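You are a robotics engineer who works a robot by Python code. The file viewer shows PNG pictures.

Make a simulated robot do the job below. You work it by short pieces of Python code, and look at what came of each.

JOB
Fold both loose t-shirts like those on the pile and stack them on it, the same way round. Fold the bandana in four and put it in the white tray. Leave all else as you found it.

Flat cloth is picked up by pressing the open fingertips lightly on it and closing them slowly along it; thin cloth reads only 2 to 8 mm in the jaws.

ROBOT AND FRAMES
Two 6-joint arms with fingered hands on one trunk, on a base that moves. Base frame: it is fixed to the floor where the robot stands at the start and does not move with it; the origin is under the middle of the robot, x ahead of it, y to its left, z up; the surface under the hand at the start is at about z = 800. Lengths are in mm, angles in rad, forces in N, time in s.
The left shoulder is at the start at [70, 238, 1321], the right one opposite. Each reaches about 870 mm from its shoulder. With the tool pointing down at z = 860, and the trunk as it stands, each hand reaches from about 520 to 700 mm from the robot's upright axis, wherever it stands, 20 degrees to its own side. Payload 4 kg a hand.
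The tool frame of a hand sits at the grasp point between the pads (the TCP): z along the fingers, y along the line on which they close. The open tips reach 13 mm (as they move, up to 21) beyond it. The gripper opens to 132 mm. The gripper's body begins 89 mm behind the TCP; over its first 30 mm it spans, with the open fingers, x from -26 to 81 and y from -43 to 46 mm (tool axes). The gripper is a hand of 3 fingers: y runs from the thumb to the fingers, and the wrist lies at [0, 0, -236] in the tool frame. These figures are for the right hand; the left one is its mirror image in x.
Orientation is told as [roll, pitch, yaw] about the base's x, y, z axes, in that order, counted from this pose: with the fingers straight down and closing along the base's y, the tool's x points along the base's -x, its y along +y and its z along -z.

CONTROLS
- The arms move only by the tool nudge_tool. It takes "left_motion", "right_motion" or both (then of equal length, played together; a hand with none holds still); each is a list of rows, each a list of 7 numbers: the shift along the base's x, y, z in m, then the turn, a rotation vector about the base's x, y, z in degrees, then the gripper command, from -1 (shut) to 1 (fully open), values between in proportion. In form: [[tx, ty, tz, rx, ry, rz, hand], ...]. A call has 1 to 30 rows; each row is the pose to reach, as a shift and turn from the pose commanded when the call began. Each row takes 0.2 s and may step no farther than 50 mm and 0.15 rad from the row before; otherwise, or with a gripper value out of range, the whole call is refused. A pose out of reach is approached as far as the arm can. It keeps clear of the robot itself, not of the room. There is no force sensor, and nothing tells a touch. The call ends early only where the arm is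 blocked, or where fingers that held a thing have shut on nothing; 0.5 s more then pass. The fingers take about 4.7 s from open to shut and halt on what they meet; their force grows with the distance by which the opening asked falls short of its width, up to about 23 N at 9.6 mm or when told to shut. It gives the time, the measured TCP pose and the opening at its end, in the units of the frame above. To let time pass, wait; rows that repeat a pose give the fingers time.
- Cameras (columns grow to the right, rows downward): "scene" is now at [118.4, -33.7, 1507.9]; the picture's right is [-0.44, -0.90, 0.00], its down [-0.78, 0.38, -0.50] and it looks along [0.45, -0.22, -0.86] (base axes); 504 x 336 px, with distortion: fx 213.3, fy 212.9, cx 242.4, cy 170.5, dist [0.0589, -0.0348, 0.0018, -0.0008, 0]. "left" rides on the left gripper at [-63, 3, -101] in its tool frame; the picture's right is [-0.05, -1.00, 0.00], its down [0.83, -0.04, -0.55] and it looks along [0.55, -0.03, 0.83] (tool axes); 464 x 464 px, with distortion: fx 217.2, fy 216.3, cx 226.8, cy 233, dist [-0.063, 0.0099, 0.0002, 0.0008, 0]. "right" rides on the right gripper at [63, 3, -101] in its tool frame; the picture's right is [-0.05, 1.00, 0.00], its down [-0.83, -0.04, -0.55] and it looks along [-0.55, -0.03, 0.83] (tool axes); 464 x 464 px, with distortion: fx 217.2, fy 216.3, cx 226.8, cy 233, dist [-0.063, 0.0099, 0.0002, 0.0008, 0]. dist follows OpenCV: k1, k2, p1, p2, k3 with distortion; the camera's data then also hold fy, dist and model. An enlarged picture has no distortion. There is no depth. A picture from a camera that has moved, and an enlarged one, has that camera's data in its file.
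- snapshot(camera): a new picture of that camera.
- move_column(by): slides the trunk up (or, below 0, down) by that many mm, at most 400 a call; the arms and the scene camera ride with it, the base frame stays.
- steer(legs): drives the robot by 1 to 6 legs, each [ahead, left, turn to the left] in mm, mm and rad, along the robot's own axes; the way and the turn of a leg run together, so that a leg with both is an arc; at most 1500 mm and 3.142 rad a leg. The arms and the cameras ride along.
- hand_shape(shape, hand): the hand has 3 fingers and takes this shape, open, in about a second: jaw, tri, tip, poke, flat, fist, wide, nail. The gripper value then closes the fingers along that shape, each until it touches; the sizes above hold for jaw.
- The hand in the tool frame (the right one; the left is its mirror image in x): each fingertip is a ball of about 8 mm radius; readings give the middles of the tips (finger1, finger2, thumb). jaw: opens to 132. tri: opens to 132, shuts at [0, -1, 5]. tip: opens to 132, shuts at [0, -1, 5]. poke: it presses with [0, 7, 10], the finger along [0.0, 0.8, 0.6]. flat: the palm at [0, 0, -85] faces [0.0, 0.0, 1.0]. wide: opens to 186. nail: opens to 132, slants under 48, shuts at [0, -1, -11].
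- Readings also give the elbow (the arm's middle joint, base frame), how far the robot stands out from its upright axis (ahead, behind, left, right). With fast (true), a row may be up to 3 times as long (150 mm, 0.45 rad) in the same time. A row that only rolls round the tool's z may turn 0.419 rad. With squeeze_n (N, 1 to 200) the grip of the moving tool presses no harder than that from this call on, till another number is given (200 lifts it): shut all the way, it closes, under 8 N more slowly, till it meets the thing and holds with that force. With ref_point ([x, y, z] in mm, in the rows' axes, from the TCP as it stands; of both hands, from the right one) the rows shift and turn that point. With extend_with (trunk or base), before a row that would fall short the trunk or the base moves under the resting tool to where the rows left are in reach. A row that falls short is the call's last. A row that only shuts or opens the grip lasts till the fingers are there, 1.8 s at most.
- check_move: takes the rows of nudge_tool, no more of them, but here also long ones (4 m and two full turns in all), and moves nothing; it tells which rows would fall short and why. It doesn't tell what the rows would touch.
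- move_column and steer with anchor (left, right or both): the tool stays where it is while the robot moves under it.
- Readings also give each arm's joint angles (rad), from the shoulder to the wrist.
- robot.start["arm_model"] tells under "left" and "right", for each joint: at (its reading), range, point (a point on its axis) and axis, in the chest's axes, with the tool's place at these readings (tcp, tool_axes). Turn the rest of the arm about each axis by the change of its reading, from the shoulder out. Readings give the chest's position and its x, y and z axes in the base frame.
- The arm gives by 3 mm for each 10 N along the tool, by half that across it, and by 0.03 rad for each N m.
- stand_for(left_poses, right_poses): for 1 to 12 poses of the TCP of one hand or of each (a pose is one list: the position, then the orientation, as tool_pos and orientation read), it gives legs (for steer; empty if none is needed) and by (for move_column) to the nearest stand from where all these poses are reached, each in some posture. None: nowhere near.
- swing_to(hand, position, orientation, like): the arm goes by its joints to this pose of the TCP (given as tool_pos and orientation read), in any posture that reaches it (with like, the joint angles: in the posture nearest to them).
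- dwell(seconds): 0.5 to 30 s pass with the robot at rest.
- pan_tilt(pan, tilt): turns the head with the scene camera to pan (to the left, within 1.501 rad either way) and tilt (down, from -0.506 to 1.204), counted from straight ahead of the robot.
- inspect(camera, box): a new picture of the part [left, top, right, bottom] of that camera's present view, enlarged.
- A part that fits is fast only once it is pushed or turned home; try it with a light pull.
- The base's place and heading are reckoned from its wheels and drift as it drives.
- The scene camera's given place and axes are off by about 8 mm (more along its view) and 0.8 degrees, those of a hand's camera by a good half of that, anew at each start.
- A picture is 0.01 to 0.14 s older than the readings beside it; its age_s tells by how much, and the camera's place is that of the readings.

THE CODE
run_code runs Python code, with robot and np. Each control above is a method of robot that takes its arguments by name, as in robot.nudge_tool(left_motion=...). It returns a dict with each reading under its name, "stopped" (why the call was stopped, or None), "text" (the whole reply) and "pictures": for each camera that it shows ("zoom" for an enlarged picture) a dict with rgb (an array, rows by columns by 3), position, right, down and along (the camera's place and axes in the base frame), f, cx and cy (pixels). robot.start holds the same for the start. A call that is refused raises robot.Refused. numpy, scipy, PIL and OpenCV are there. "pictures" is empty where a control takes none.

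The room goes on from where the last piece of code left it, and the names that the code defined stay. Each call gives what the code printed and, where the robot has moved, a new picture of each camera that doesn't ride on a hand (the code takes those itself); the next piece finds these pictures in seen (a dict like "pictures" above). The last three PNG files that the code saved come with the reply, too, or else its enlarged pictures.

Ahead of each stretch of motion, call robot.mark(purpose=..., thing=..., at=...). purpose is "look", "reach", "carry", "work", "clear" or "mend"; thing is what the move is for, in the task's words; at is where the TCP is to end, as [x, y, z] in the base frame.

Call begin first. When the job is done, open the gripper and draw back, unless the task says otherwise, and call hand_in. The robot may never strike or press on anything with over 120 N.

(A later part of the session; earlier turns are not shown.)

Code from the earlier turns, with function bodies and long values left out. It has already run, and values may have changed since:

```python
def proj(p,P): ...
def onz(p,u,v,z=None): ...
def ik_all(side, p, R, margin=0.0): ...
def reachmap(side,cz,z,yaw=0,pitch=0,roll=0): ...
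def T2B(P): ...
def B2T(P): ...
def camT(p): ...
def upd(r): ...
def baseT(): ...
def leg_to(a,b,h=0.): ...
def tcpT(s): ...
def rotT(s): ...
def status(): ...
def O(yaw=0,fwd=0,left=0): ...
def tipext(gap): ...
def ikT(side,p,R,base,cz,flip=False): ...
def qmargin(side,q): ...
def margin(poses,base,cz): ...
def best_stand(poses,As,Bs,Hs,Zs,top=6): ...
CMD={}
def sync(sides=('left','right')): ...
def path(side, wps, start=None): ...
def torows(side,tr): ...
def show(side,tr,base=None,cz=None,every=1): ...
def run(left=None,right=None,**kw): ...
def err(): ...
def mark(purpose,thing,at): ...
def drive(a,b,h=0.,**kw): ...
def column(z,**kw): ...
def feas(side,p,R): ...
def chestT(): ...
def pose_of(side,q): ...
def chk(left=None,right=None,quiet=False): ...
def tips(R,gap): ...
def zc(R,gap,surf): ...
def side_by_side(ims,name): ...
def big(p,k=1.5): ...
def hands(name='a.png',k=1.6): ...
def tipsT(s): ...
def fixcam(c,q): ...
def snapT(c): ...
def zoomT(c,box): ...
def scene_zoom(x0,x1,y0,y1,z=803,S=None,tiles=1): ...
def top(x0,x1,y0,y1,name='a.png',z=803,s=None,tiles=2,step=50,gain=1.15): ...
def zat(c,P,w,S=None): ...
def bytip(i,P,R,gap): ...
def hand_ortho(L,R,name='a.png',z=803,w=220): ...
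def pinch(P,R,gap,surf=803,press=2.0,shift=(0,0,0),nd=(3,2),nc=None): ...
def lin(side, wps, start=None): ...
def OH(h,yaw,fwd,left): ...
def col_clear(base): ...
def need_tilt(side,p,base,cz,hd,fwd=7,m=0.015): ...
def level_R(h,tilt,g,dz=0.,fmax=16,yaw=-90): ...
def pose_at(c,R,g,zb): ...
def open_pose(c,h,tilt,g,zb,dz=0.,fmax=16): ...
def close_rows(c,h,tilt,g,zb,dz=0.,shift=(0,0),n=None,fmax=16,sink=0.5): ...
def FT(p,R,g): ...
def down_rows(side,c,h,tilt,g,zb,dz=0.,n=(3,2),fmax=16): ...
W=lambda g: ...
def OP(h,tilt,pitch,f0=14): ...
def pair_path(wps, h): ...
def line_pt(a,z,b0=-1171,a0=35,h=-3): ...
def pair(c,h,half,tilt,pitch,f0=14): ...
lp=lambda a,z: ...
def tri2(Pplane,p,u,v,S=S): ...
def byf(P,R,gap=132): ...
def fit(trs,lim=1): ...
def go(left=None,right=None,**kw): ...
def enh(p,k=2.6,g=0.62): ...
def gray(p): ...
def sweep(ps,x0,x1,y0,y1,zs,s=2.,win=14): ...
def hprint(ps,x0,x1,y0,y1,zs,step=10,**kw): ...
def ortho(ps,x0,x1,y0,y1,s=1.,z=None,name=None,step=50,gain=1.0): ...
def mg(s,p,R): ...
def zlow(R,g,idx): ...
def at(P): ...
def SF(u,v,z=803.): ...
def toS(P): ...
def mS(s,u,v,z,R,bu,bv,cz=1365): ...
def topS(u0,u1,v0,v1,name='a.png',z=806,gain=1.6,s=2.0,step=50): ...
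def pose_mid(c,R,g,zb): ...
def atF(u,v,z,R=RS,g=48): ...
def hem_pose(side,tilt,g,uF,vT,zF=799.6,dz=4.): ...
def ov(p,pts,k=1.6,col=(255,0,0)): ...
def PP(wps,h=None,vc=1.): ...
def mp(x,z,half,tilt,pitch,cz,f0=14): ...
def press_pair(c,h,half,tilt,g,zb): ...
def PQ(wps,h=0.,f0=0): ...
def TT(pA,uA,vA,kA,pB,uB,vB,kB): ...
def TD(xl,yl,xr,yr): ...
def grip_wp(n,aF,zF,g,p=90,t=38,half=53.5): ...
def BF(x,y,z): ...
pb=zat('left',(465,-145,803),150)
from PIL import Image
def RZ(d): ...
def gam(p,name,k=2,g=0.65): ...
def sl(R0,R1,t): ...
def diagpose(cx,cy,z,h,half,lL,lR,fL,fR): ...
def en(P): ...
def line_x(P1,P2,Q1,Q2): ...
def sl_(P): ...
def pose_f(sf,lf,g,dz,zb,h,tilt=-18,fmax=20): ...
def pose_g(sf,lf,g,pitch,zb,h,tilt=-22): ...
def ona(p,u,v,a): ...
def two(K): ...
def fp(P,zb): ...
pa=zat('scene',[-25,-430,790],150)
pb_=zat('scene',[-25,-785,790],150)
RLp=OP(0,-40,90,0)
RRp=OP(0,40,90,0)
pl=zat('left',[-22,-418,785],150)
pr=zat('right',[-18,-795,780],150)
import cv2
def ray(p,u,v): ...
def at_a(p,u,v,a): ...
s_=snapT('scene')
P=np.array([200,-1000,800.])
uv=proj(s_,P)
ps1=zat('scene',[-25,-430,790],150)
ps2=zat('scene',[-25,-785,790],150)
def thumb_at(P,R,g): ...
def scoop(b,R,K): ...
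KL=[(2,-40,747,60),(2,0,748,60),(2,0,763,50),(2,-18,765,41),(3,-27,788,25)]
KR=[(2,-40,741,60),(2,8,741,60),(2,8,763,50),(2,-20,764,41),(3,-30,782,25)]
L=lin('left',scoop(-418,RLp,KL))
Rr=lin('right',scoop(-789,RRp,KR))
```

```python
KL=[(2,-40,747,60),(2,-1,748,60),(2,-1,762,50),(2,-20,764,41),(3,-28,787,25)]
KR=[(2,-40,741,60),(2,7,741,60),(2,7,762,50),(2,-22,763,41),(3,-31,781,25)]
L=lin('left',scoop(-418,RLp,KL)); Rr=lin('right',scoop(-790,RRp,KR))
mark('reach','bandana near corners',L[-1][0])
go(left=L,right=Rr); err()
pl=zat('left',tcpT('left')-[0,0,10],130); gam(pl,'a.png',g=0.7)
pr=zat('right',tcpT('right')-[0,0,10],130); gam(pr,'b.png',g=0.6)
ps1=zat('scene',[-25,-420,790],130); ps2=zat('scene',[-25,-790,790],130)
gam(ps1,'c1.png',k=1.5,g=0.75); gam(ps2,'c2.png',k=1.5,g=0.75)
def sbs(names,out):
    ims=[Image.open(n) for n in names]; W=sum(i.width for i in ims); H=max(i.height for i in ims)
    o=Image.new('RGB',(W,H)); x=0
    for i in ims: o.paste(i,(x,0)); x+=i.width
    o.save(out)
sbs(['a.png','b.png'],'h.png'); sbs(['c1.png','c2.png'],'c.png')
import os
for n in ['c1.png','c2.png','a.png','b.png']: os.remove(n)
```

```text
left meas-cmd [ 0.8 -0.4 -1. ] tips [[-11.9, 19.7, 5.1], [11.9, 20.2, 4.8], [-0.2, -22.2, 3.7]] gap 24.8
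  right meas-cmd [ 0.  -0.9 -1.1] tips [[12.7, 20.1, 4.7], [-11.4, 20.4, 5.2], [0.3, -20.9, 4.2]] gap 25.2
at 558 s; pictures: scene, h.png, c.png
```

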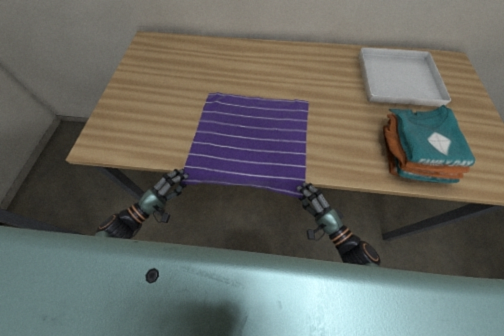

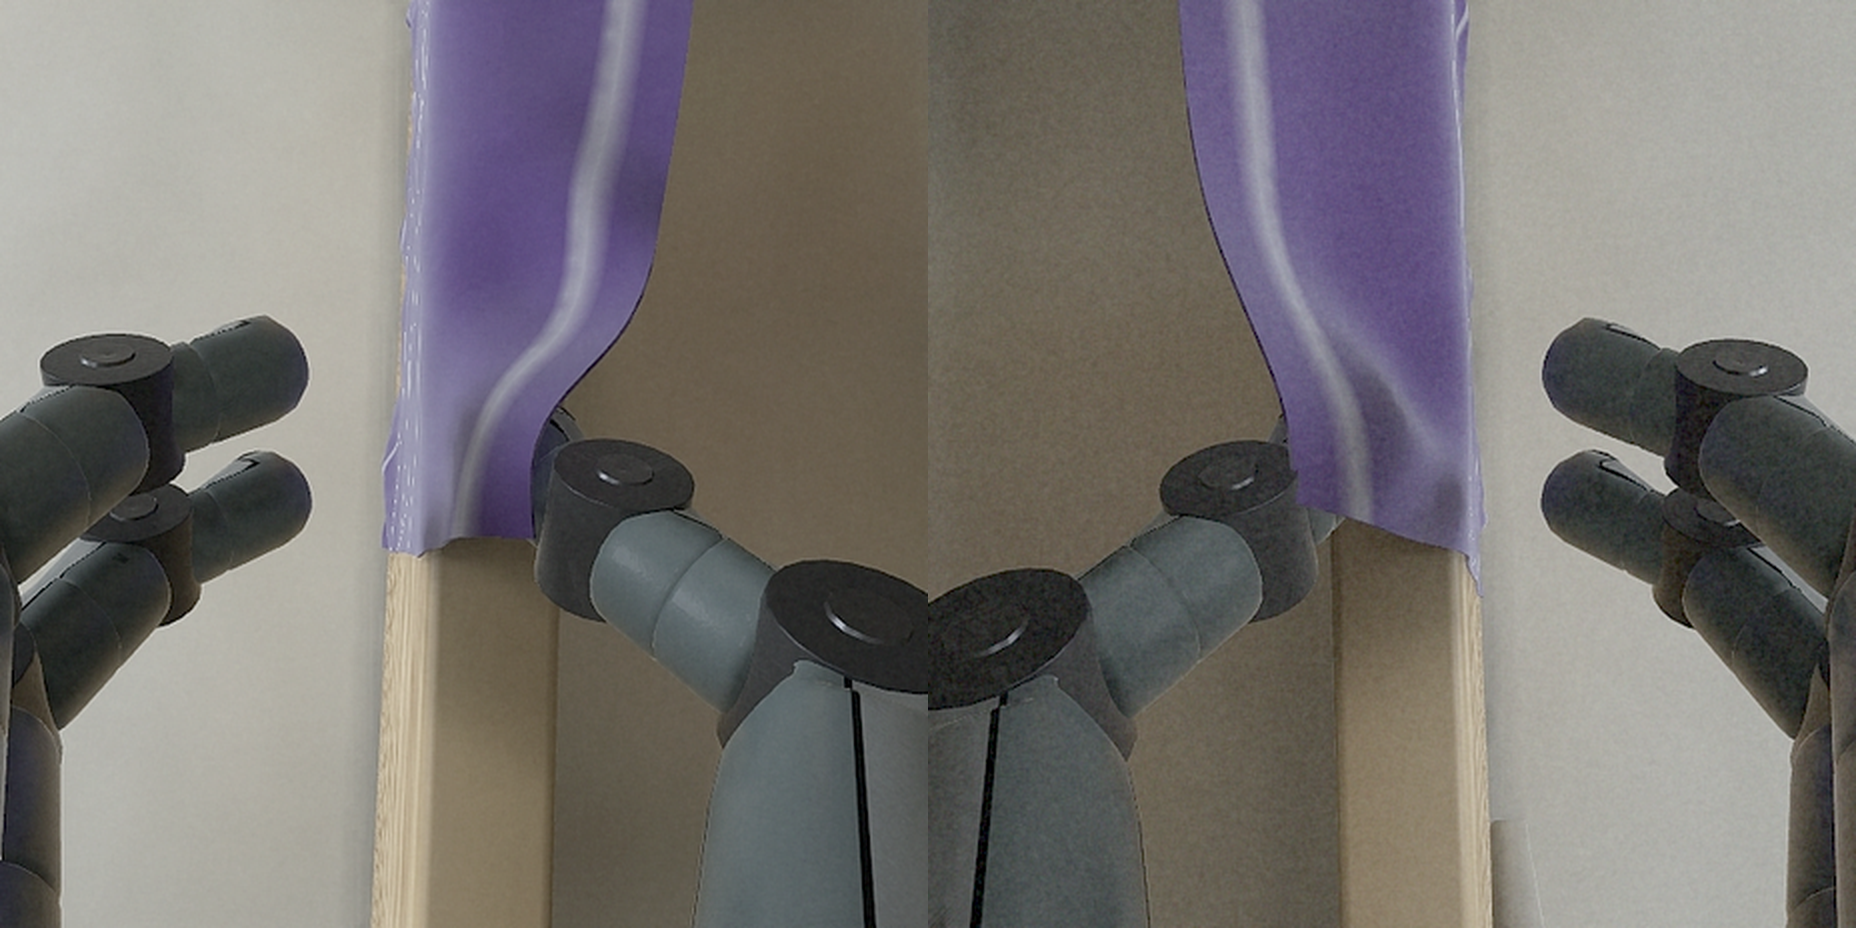

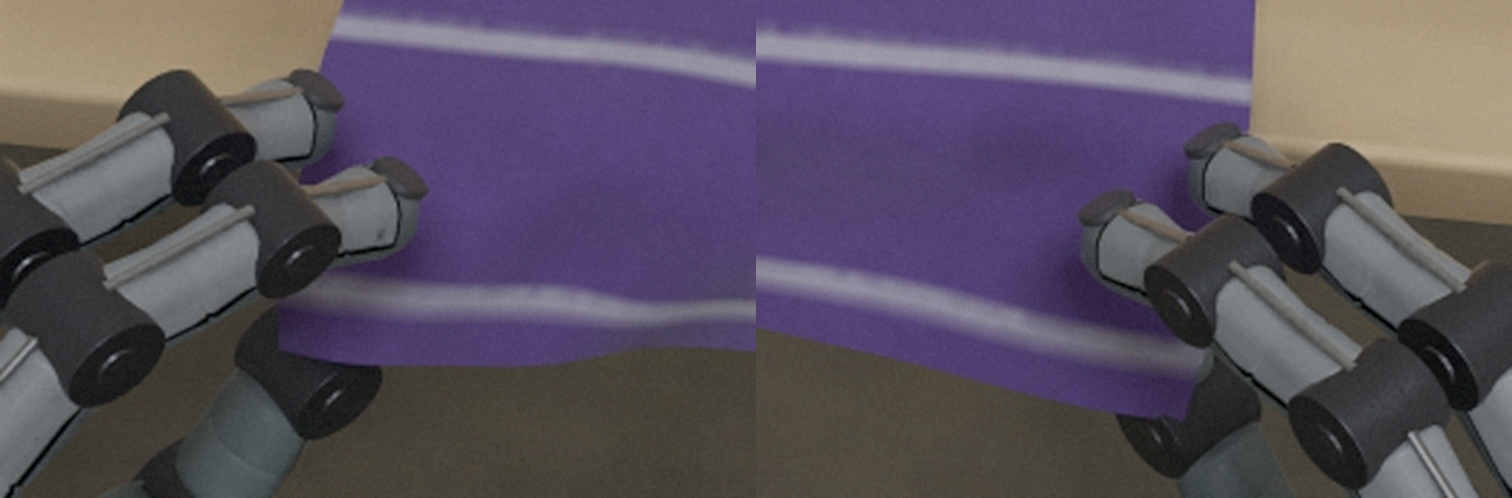

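```python
KL=[(6,-31,793,0),(2,-31,793,0)]; KR=[(6,-36,791,0),(2,-36,791,0)]
L=lin('left',scoop(-418,RLp,KL)); Rr=lin('right',scoop(-790,RRp,KR))
go(left=L,right=Rr); status(); err()
def both_pics(w=130,dz=0,ws=130):
    pl=zat('left',tcpT('left')+[0,0,dz],w); pr=zat('right',tcpT('right')+[0,0,dz],w)
    ps1=zat('scene',tcpT('left')+[0,0,dz],ws); ps2=zat('scene',tcpT('right')+[0,0,dz],ws)
    def G(p,k,g): 
        a=p['rgb']; return Image.fromarray(np.clip((a/255.)**g*255,0,255).astype(np.uint8)).resize((int(a.shape[1]*k),int(a.shape[0]*k)),Image.LANCZOS)
    def cat(ims,out):
        o=Image.new('RGB',(sum(i.width for i in ims),max(i.height for i in ims))); x=0
        for i in ims: o.paste(i,(x,0)); x+=i.width
        o.save(out)
    cat([G(pl,1.6,0.7),G(pr,1.6,0.6)],'h.png'); cat([G(ps1,1.5,0.75),G(ps2,1.5,0.75)],'c.png')
    return pl,pr,ps1,ps2
pl,pr,ps1,ps2=both_pics()
top(-100,450,-920,-360,'a.png',z=802,gain=1.3)
```

```text
t 560.2 stopped None base [-4.22347e+02 -6.38835e+02 -1.00000e-03] chest z 1249.9
  left [ -33.7 -415.3  801.2] [  90.    -0.2 -130.1] gap 0.0 q [-0.53, 0.41, 0.0, 1.58, 2.52, -0.84, -2.3]
  right [ -39.1 -793.1  798.6] [ 89.9   0.  -50. ] gap 0.0 q [-0.54, 0.21, 0.0, 1.65, 2.27, -0.8, -2.24]
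  left meas-cmd [ 0.4  0.1 -0.8] tips [[-12.0, 4.7, 5.8], [11.5, 4.2, 7.6], [-0.7, -6.1, 5.2]] gap 0.0
  right meas-cmd [-0.1 -0.6 -1.4] tips [[12.0, 5.6, 7.6], [-11.9, 5.9, 6.7], [1.1, -8.1, 7.1]] gap 0.0
at 561 s; pictures: scene, h.png, c.png, a.png
```

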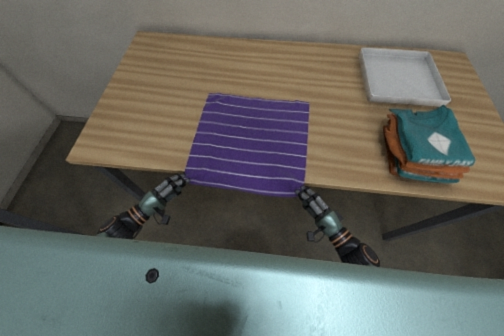

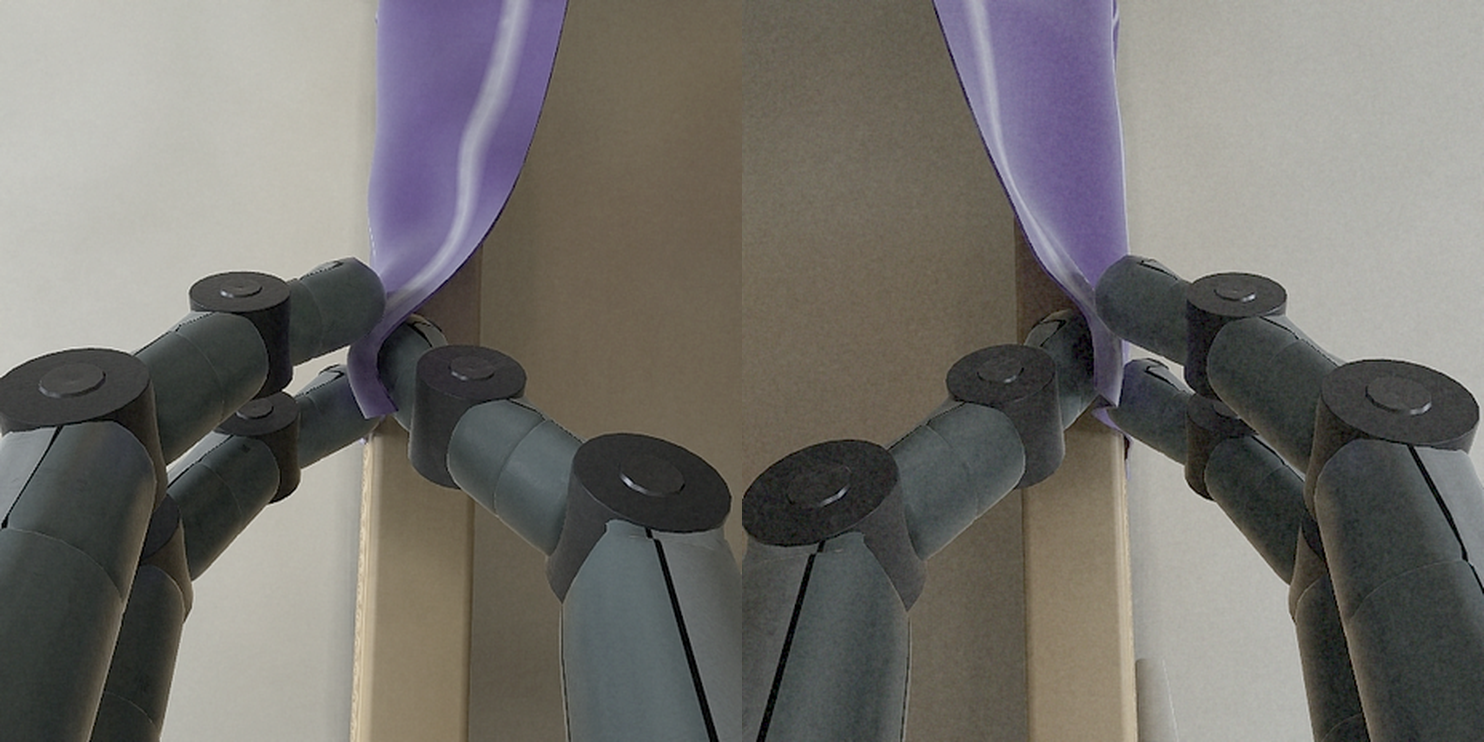

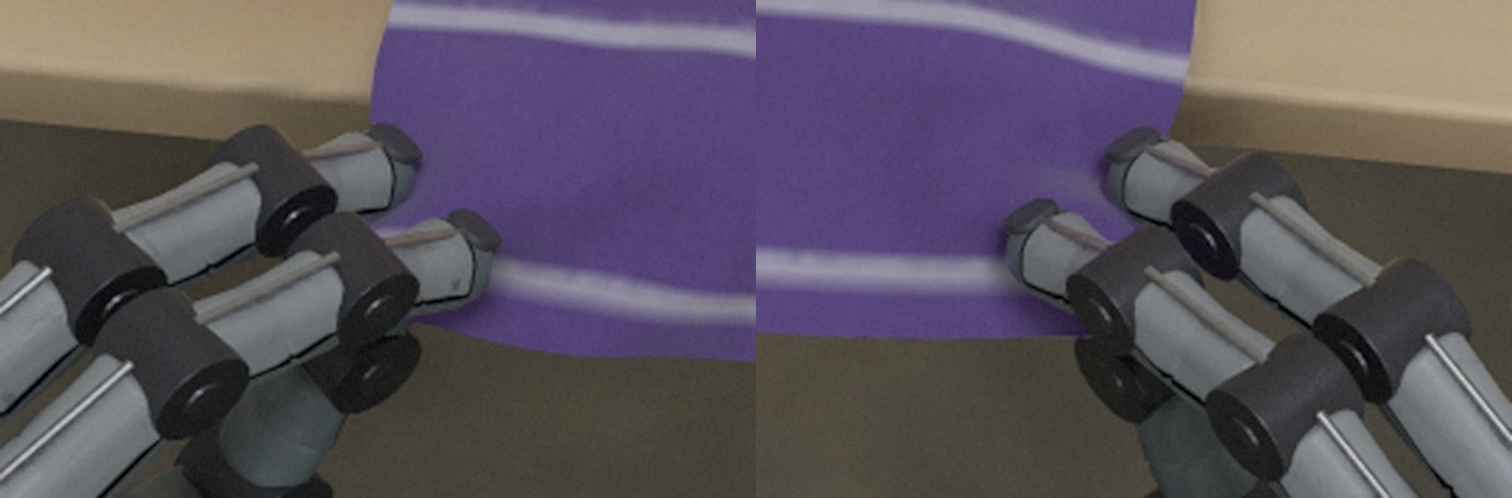

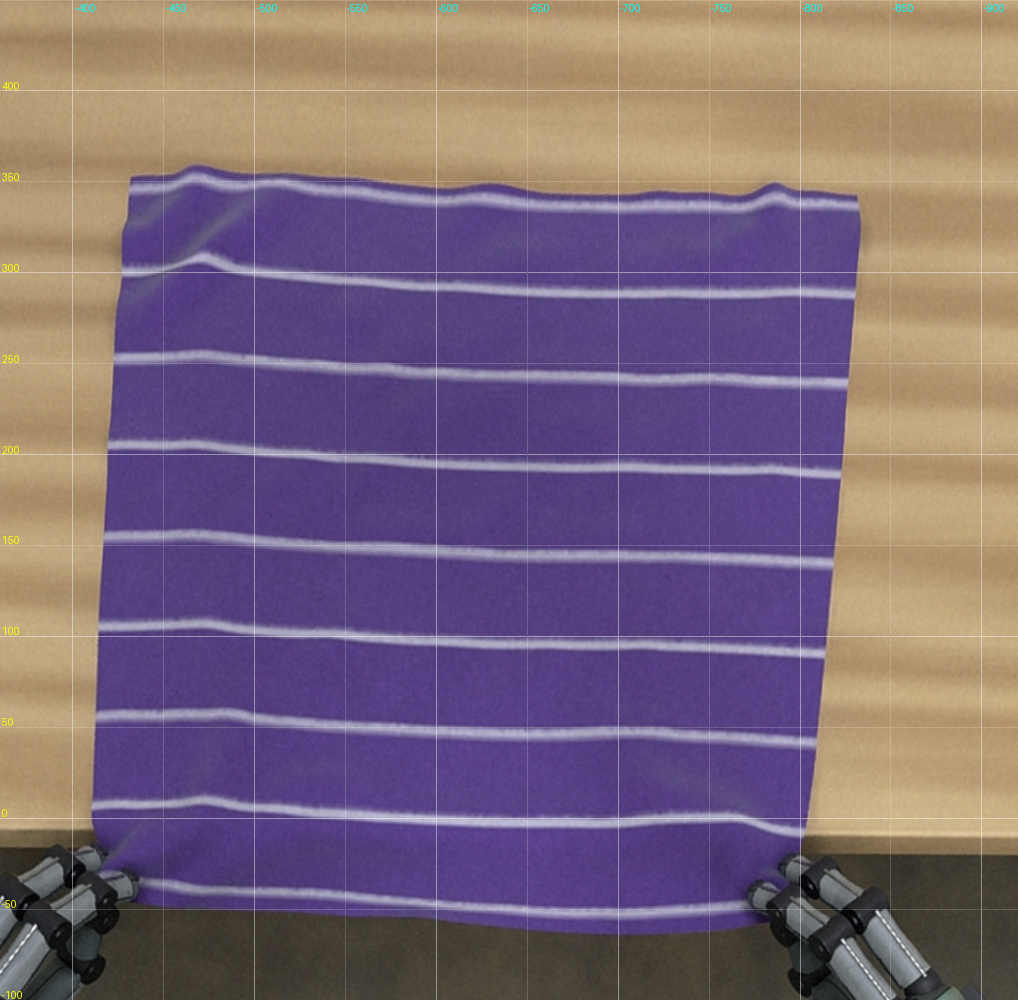

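```python
gl0=CMD['left'][0].copy(); gr0=CMD['right'][0].copy()
TL=np.array([333,-445.]); TR=np.array([323,-819.])
def gp(t,z,tilt,pitch,g=0):
    l=gl0[:2]+(TL-gl0[:2])*t; r=gr0[:2]+(TR-gr0[:2])*t
    return (np.r_[l,z],OP(-2*t,-tilt,pitch,0),g),(np.r_[r,z],OP(-2*t,tilt,pitch,0),g)
K=[(3,gp(0.03,845,40,86)),(8,gp(0.40,938,34,42))]
L=path('left',[(n,)+a for n,(a,b) in K]); Rr=path('right',[(n,)+b for n,(a,b) in K])
show('left',L,every=0); show('right',Rr,every=0)
print(np.round(L[-1][0]),np.round(Rr[-1][0]))
mark('work','bandana: fold in half',np.r_[TL,822])
go(left=L,right=Rr)
b0=baseT(); drive(b0[0]+128,b0[1]-8,0.0); status()
top(-50,450,-920,-360,'a.png',z=802,gain=1.3); hands('h.png')
```

```text
left min margin 0.229 at 7 of 11
right min margin 0.181 at 7 of 11
[ 113. -427.  938.] [ 106. -803.  938.]
t 565.6 stopped None base [-2.93672e+02 -6.48774e+02  3.00000e-03] chest z 1249.9
  left [ 242.6 -433.4  936.7] [  47.4  -24.4 -115. ] gap 0.0 q [0.04, 0.54, 0.0, 2.02, 1.06, -1.2, 0.01]
  right [ 236.7 -809.2  936.5] [ 47.3  24.3 -66. ] gap 0.0 q [0.04, 0.3, 0.0, 2.09, 0.83, -1.33, 0.02]
at 566 s; pictures: scene, a.png, h.png
```

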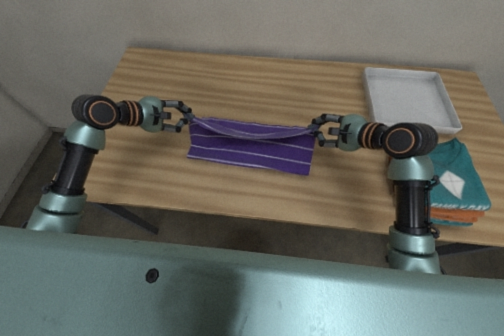

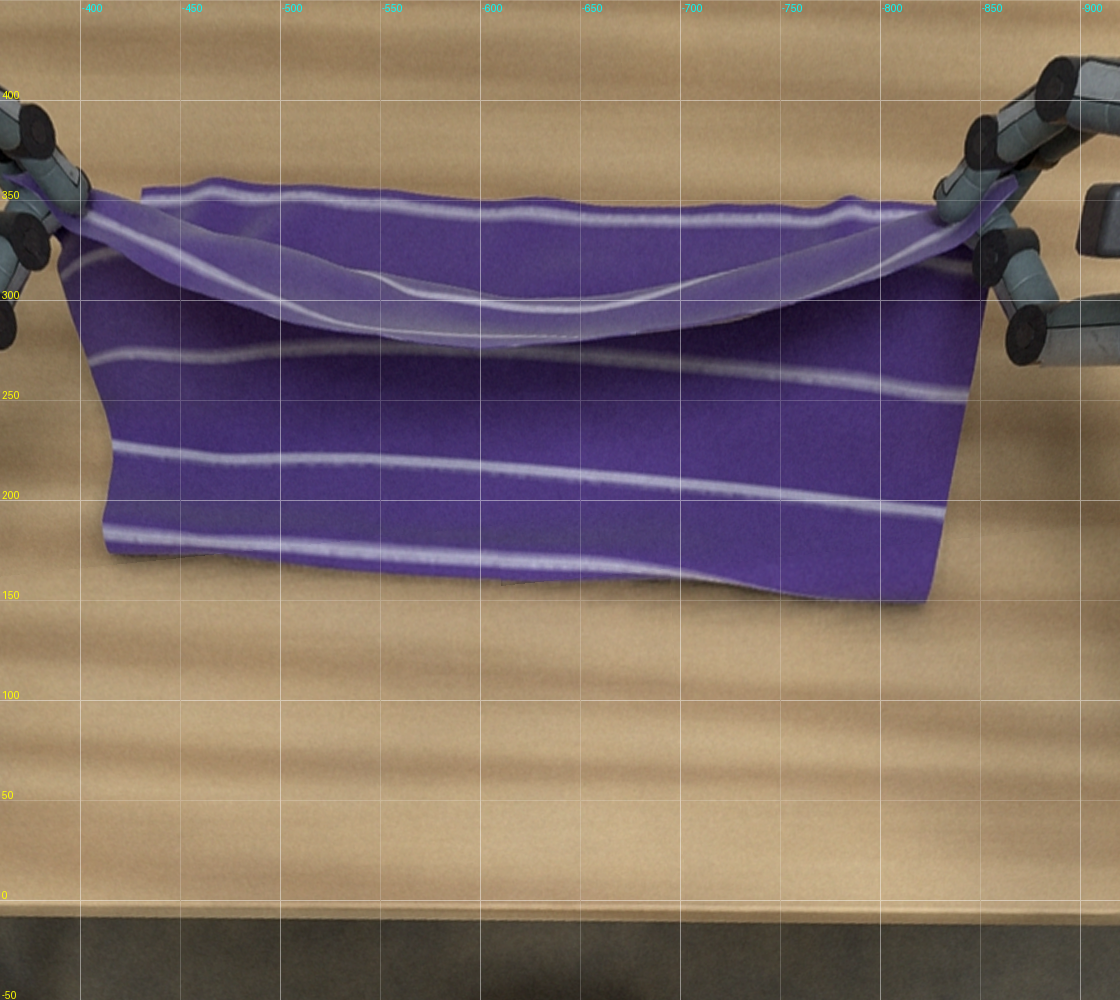

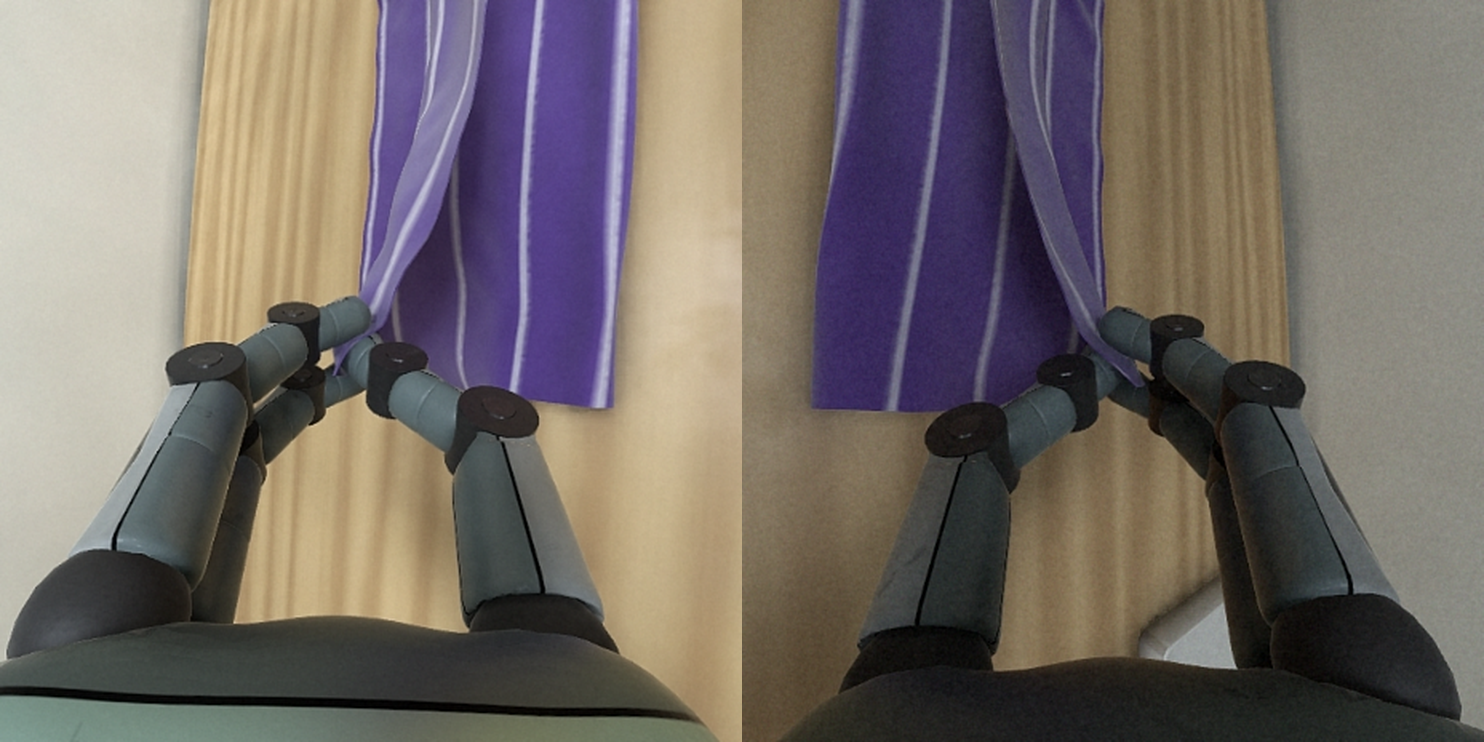

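```python
pl=zat('left',[190,-425,815],170); pr=zat('right',[175,-822,815],170)
ps1=zat('scene',[190,-425,815],170); ps2=zat('scene',[175,-822,815],170)
def G(p,k,g): 
    a=p['rgb']; return Image.fromarray(np.clip((a/255.)**g*255,0,255).astype(np.uint8)).resize((int(a.shape[1]*k),int(a.shape[0]*k)),Image.LANCZOS)
def cat(ims,out):
    o=Image.new('RGB',(sum(i.width for i in ims),max(i.height for i in ims))); x=0
    for i in ims: o.paste(i,(x,0)); x+=i.width
    o.save(out)
cat([G(pl,1.6,0.7),G(pr,1.6,0.6)],'h.png'); cat([G(ps1,1.5,0.7),G(ps2,1.5,0.7)],'c.png')
```

```text
at 566 s; pictures: h.png, c.png
```

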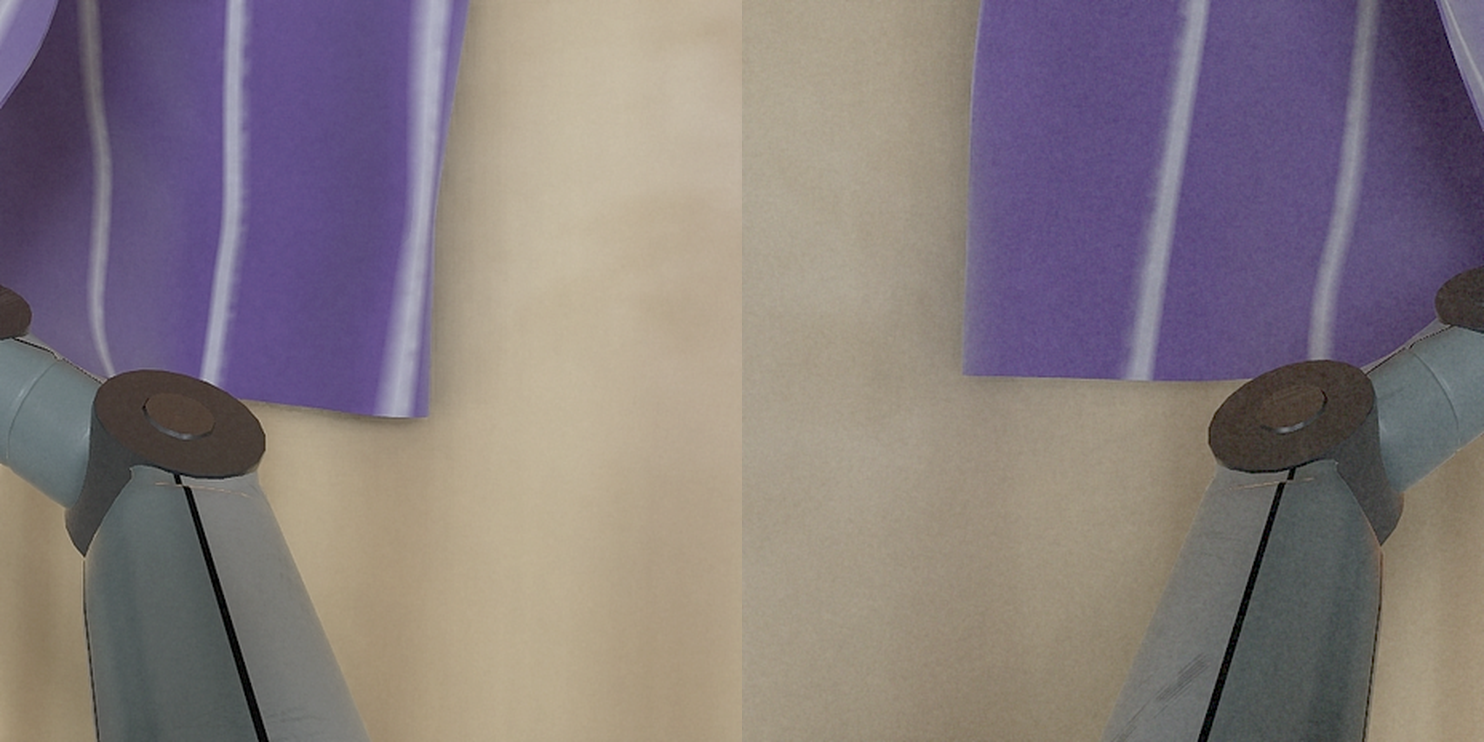

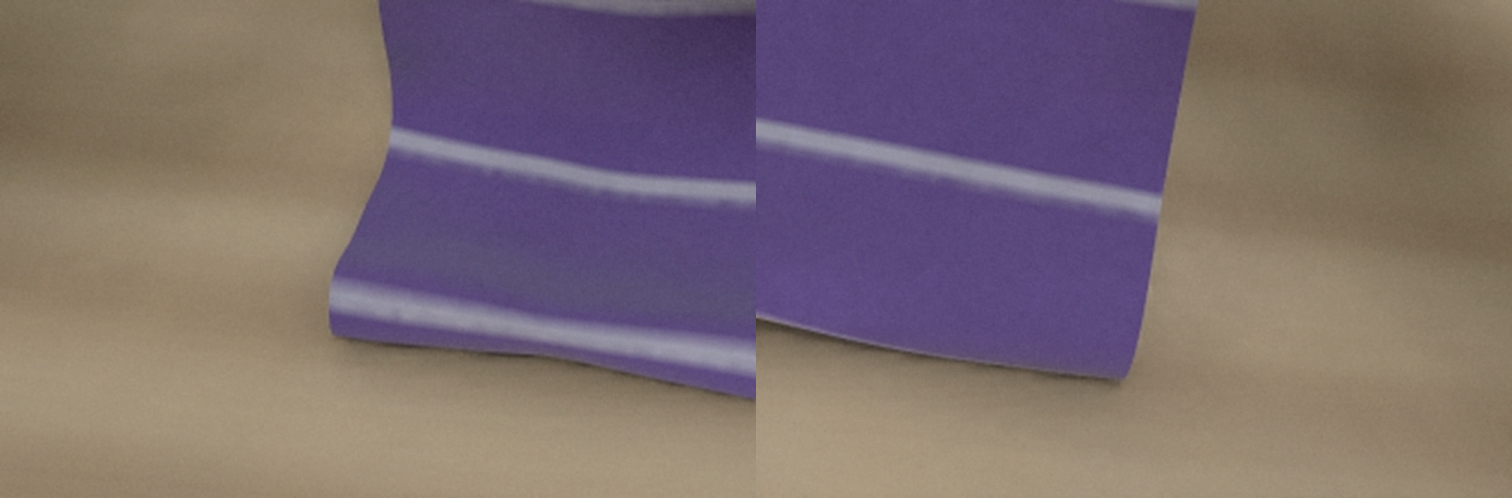

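```python
L=path('left',[(7,np.array([316,-437,868.]),OP(-2,-27,8,0),0)]); Rr=path('right',[(7,np.array([306,-821,868.]),OP(-2,27,8,0),0)])
show('left',L,every=0); show('right',Rr,every=0)
go(left=L,right=Rr); status()
top(100,450,-920,-360,'a.png',z=802,gain=1.3); hands('h.png')
```

```text
left min margin 0.253 at 6 of 7
right min margin 0.254 at 6 of 7
t 567.7 stopped None base [-2.93672e+02 -6.48774e+02  3.00000e-03] chest z 1249.9
  left [ 315.8 -437.   868.4] [  8.9 -26.7 -96.1] gap 0.0 q [0.6, 0.18, 0.0, 1.28, 0.65, -1.77, 0.0]
  right [ 306.  -820.7  867.9] [  9.1  26.8 -87.5] gap 0.0 q [0.53, 0.11, 0.0, 1.41, 0.58, -1.77, 0.12]
at 568 s; pictures: scene, a.png, h.png
```

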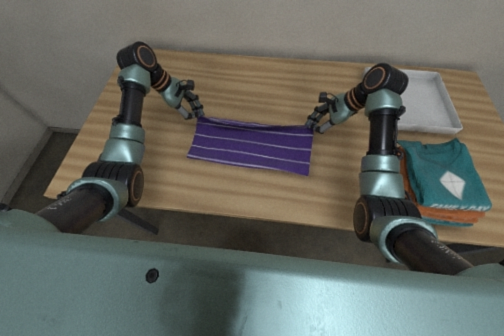

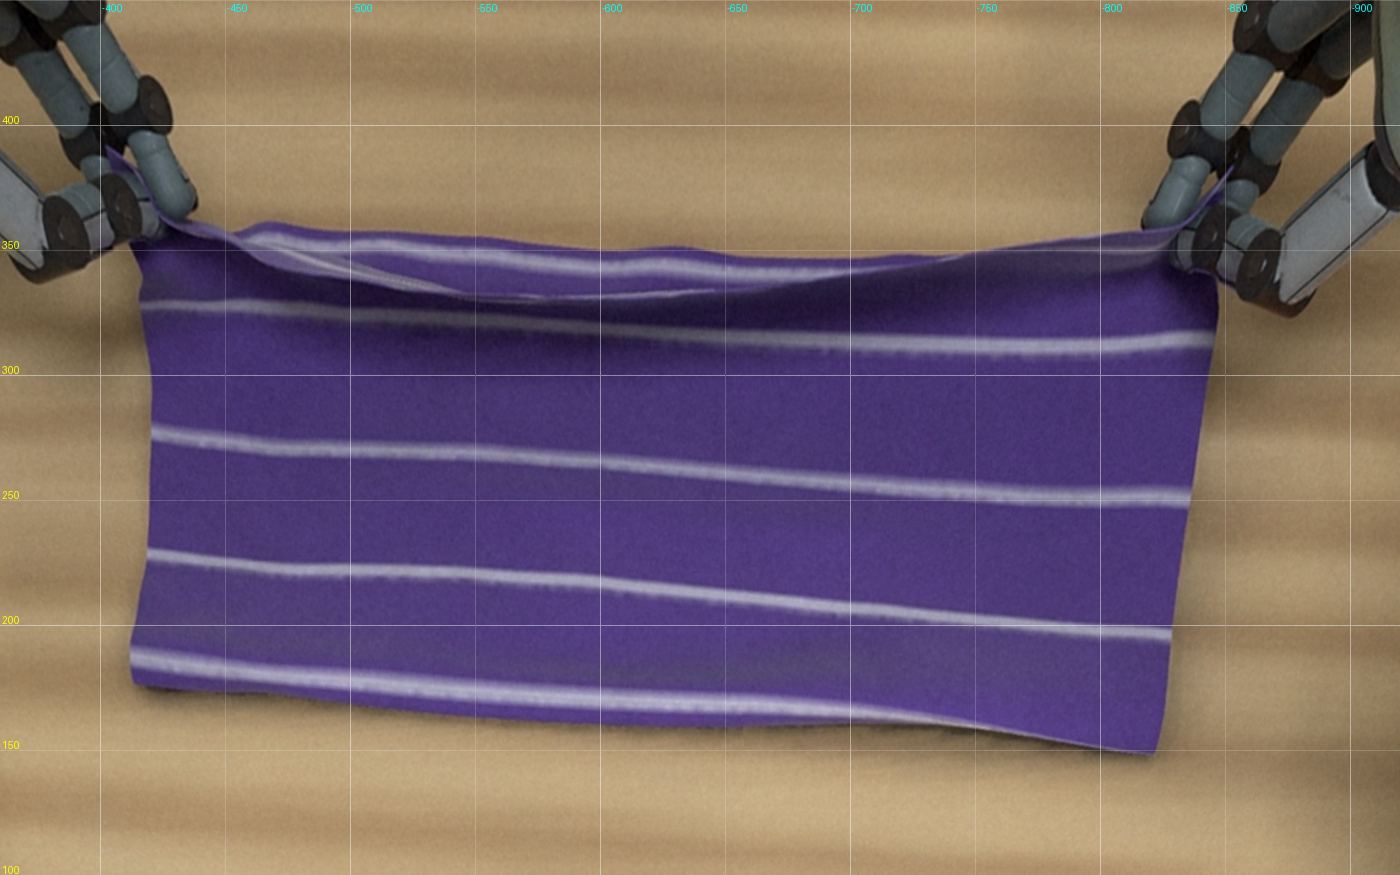

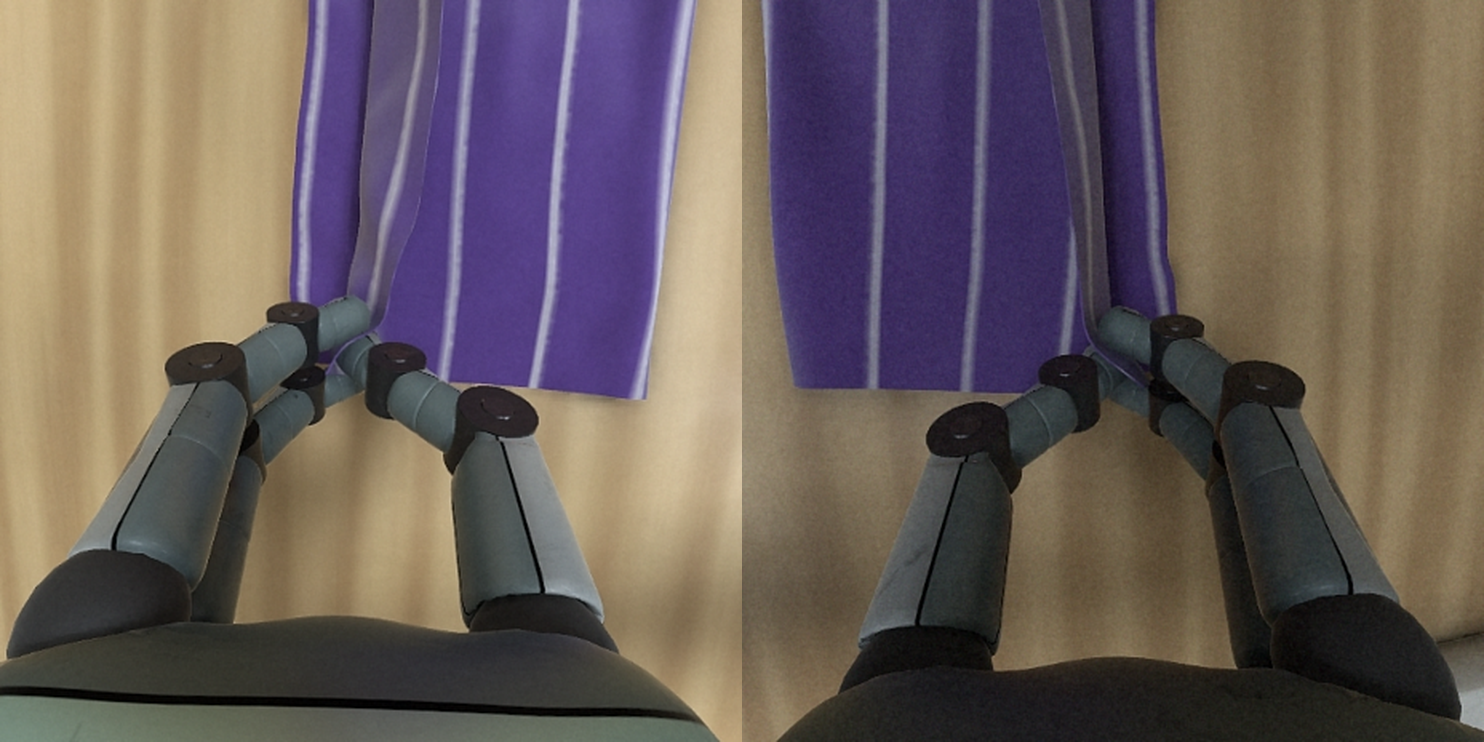

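```python
L=path('left',[(5,np.array([357,-438,823.]),OP(-3,-24,8,0),0)]); Rr=path('right',[(5,np.array([331,-821,823.]),OP(-3,24,3,0),0)])
show('left',L,every=0); show('right',Rr,every=0)
go(left=L,right=Rr); status()
top(100,450,-920,-360,'a.png',z=805,gain=1.3); pl,pr,ps1,ps2=both_pics(w=170,ws=150)
```

```text
left min margin 0.285 at 0 of 5
right min margin 0.232 at 4 of 5
t 570.2 stopped None base [-2.93672e+02 -6.48774e+02  3.00000e-03] chest z 1249.9
  left [ 356.8 -437.9  823.3] [  8.9 -23.7 -96.4] gap 0.0 q [0.74, 0.13, 0.0, 0.94, 0.53, -1.59, -0.13]
  right [ 330.1 -820.6  823.3] [  3.2  23.8 -91.7] gap 0.0 q [0.65, 0.06, 0.0, 1.1, 0.47, -1.68, 0.07]
at 571 s; pictures: scene, a.png, h.png, c.png
```

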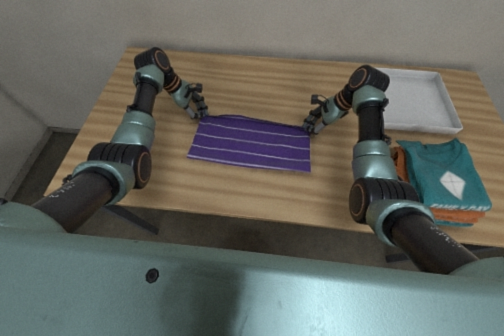

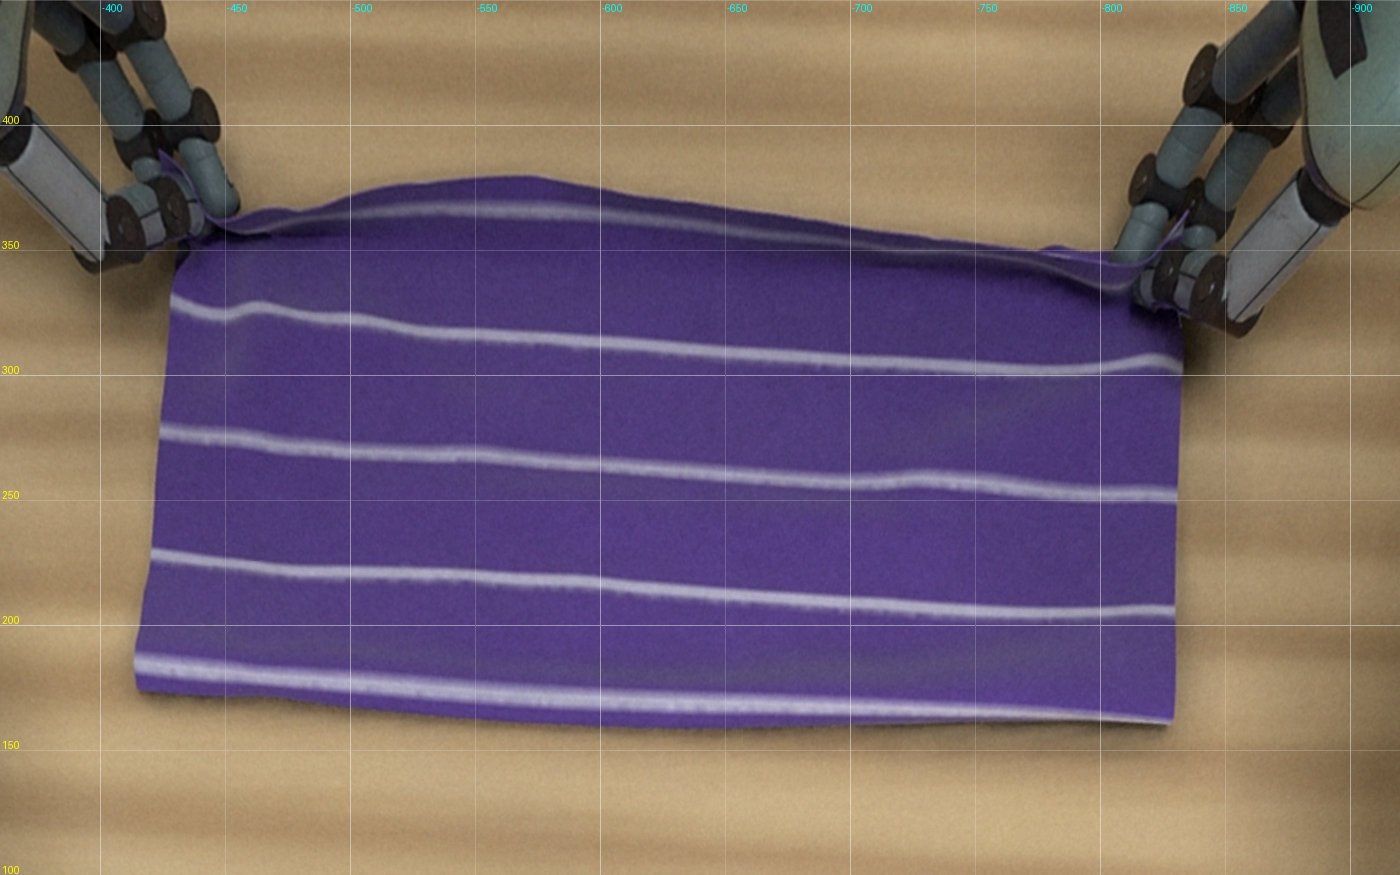

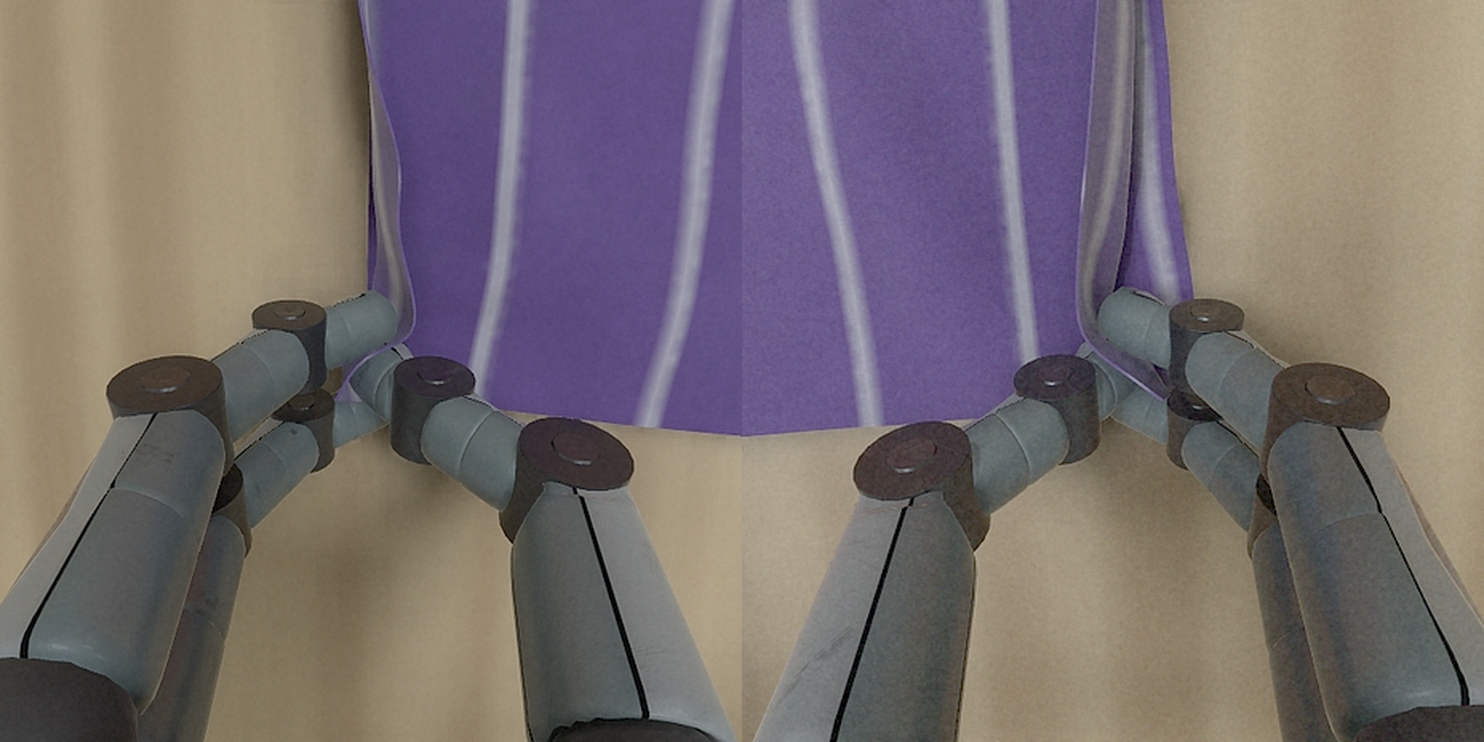

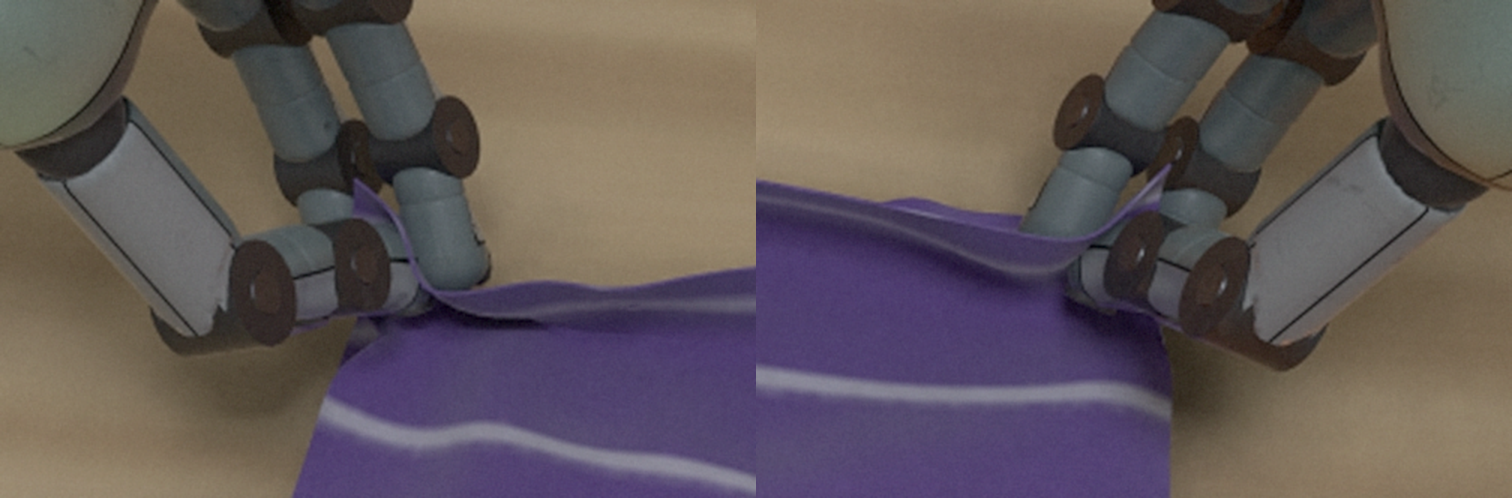

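```python
def rel(side,sg):
    p0,R0=CMD[side][0].copy(),CMD[side][1].copy()
    th=p0+tips(R0,0)[2]
    R1=OP(-3,sg*24,10,0); R2=OP(-3,sg*24,14,0)
    return lin(side,[(5,thumb_at([th[0]+5,th[1],818],R1,22),R1,22),(3,thumb_at([th[0]+30,th[1],818],R2,22),R2,22),(2,thumb_at([th[0]+30,th[1]-sg*6,862],R2,22),R2,22)])
L=rel('left',-1); Rr=rel('right',1)
show('left',L,every=0); show('right',Rr,every=0); print(chk(L,Rr))
print(np.round(L[7][0]+tips(L[7][1],22)))
```

```text
left min margin 0.192 at 7 of 10
right min margin 0.228 at 7 of 10
every row is in reach
True
[[ 418. -431.  822.]
 [ 415. -452.  831.]
 [ 379. -439.  818.]]
at 571 s; pictures: scene
```

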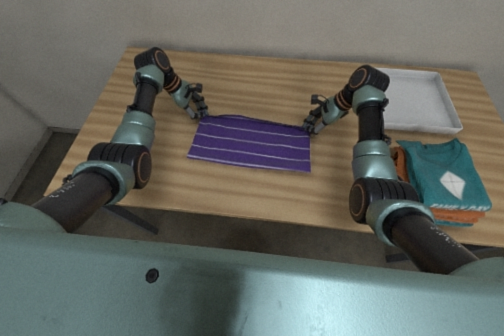

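```python
mark('clear','bandana first fold',L[-1][0])
go(left=L,right=Rr); status()
top(100,450,-920,-360,'a.png',z=805,gain=1.3); hands('h.png')
```

```text
t 573.0 stopped None base [-2.93769e+02 -6.48797e+02  3.00000e-03] chest z 1249.9
  left [ 396.5 -432.3  870.2] [ 15.1 -23.3 -99. ] gap 22.3 q [0.84, 0.14, 0.0, 0.9, 0.54, -1.56, -0.16]
  right [ 370.1 -826.7  870.3] [ 15.1  23.2 -86.8] gap 21.6 q [0.67, 0.08, 0.0, 1.19, 0.48, -1.61, 0.04]
at 573 s; pictures: scene, a.png, h.png
```

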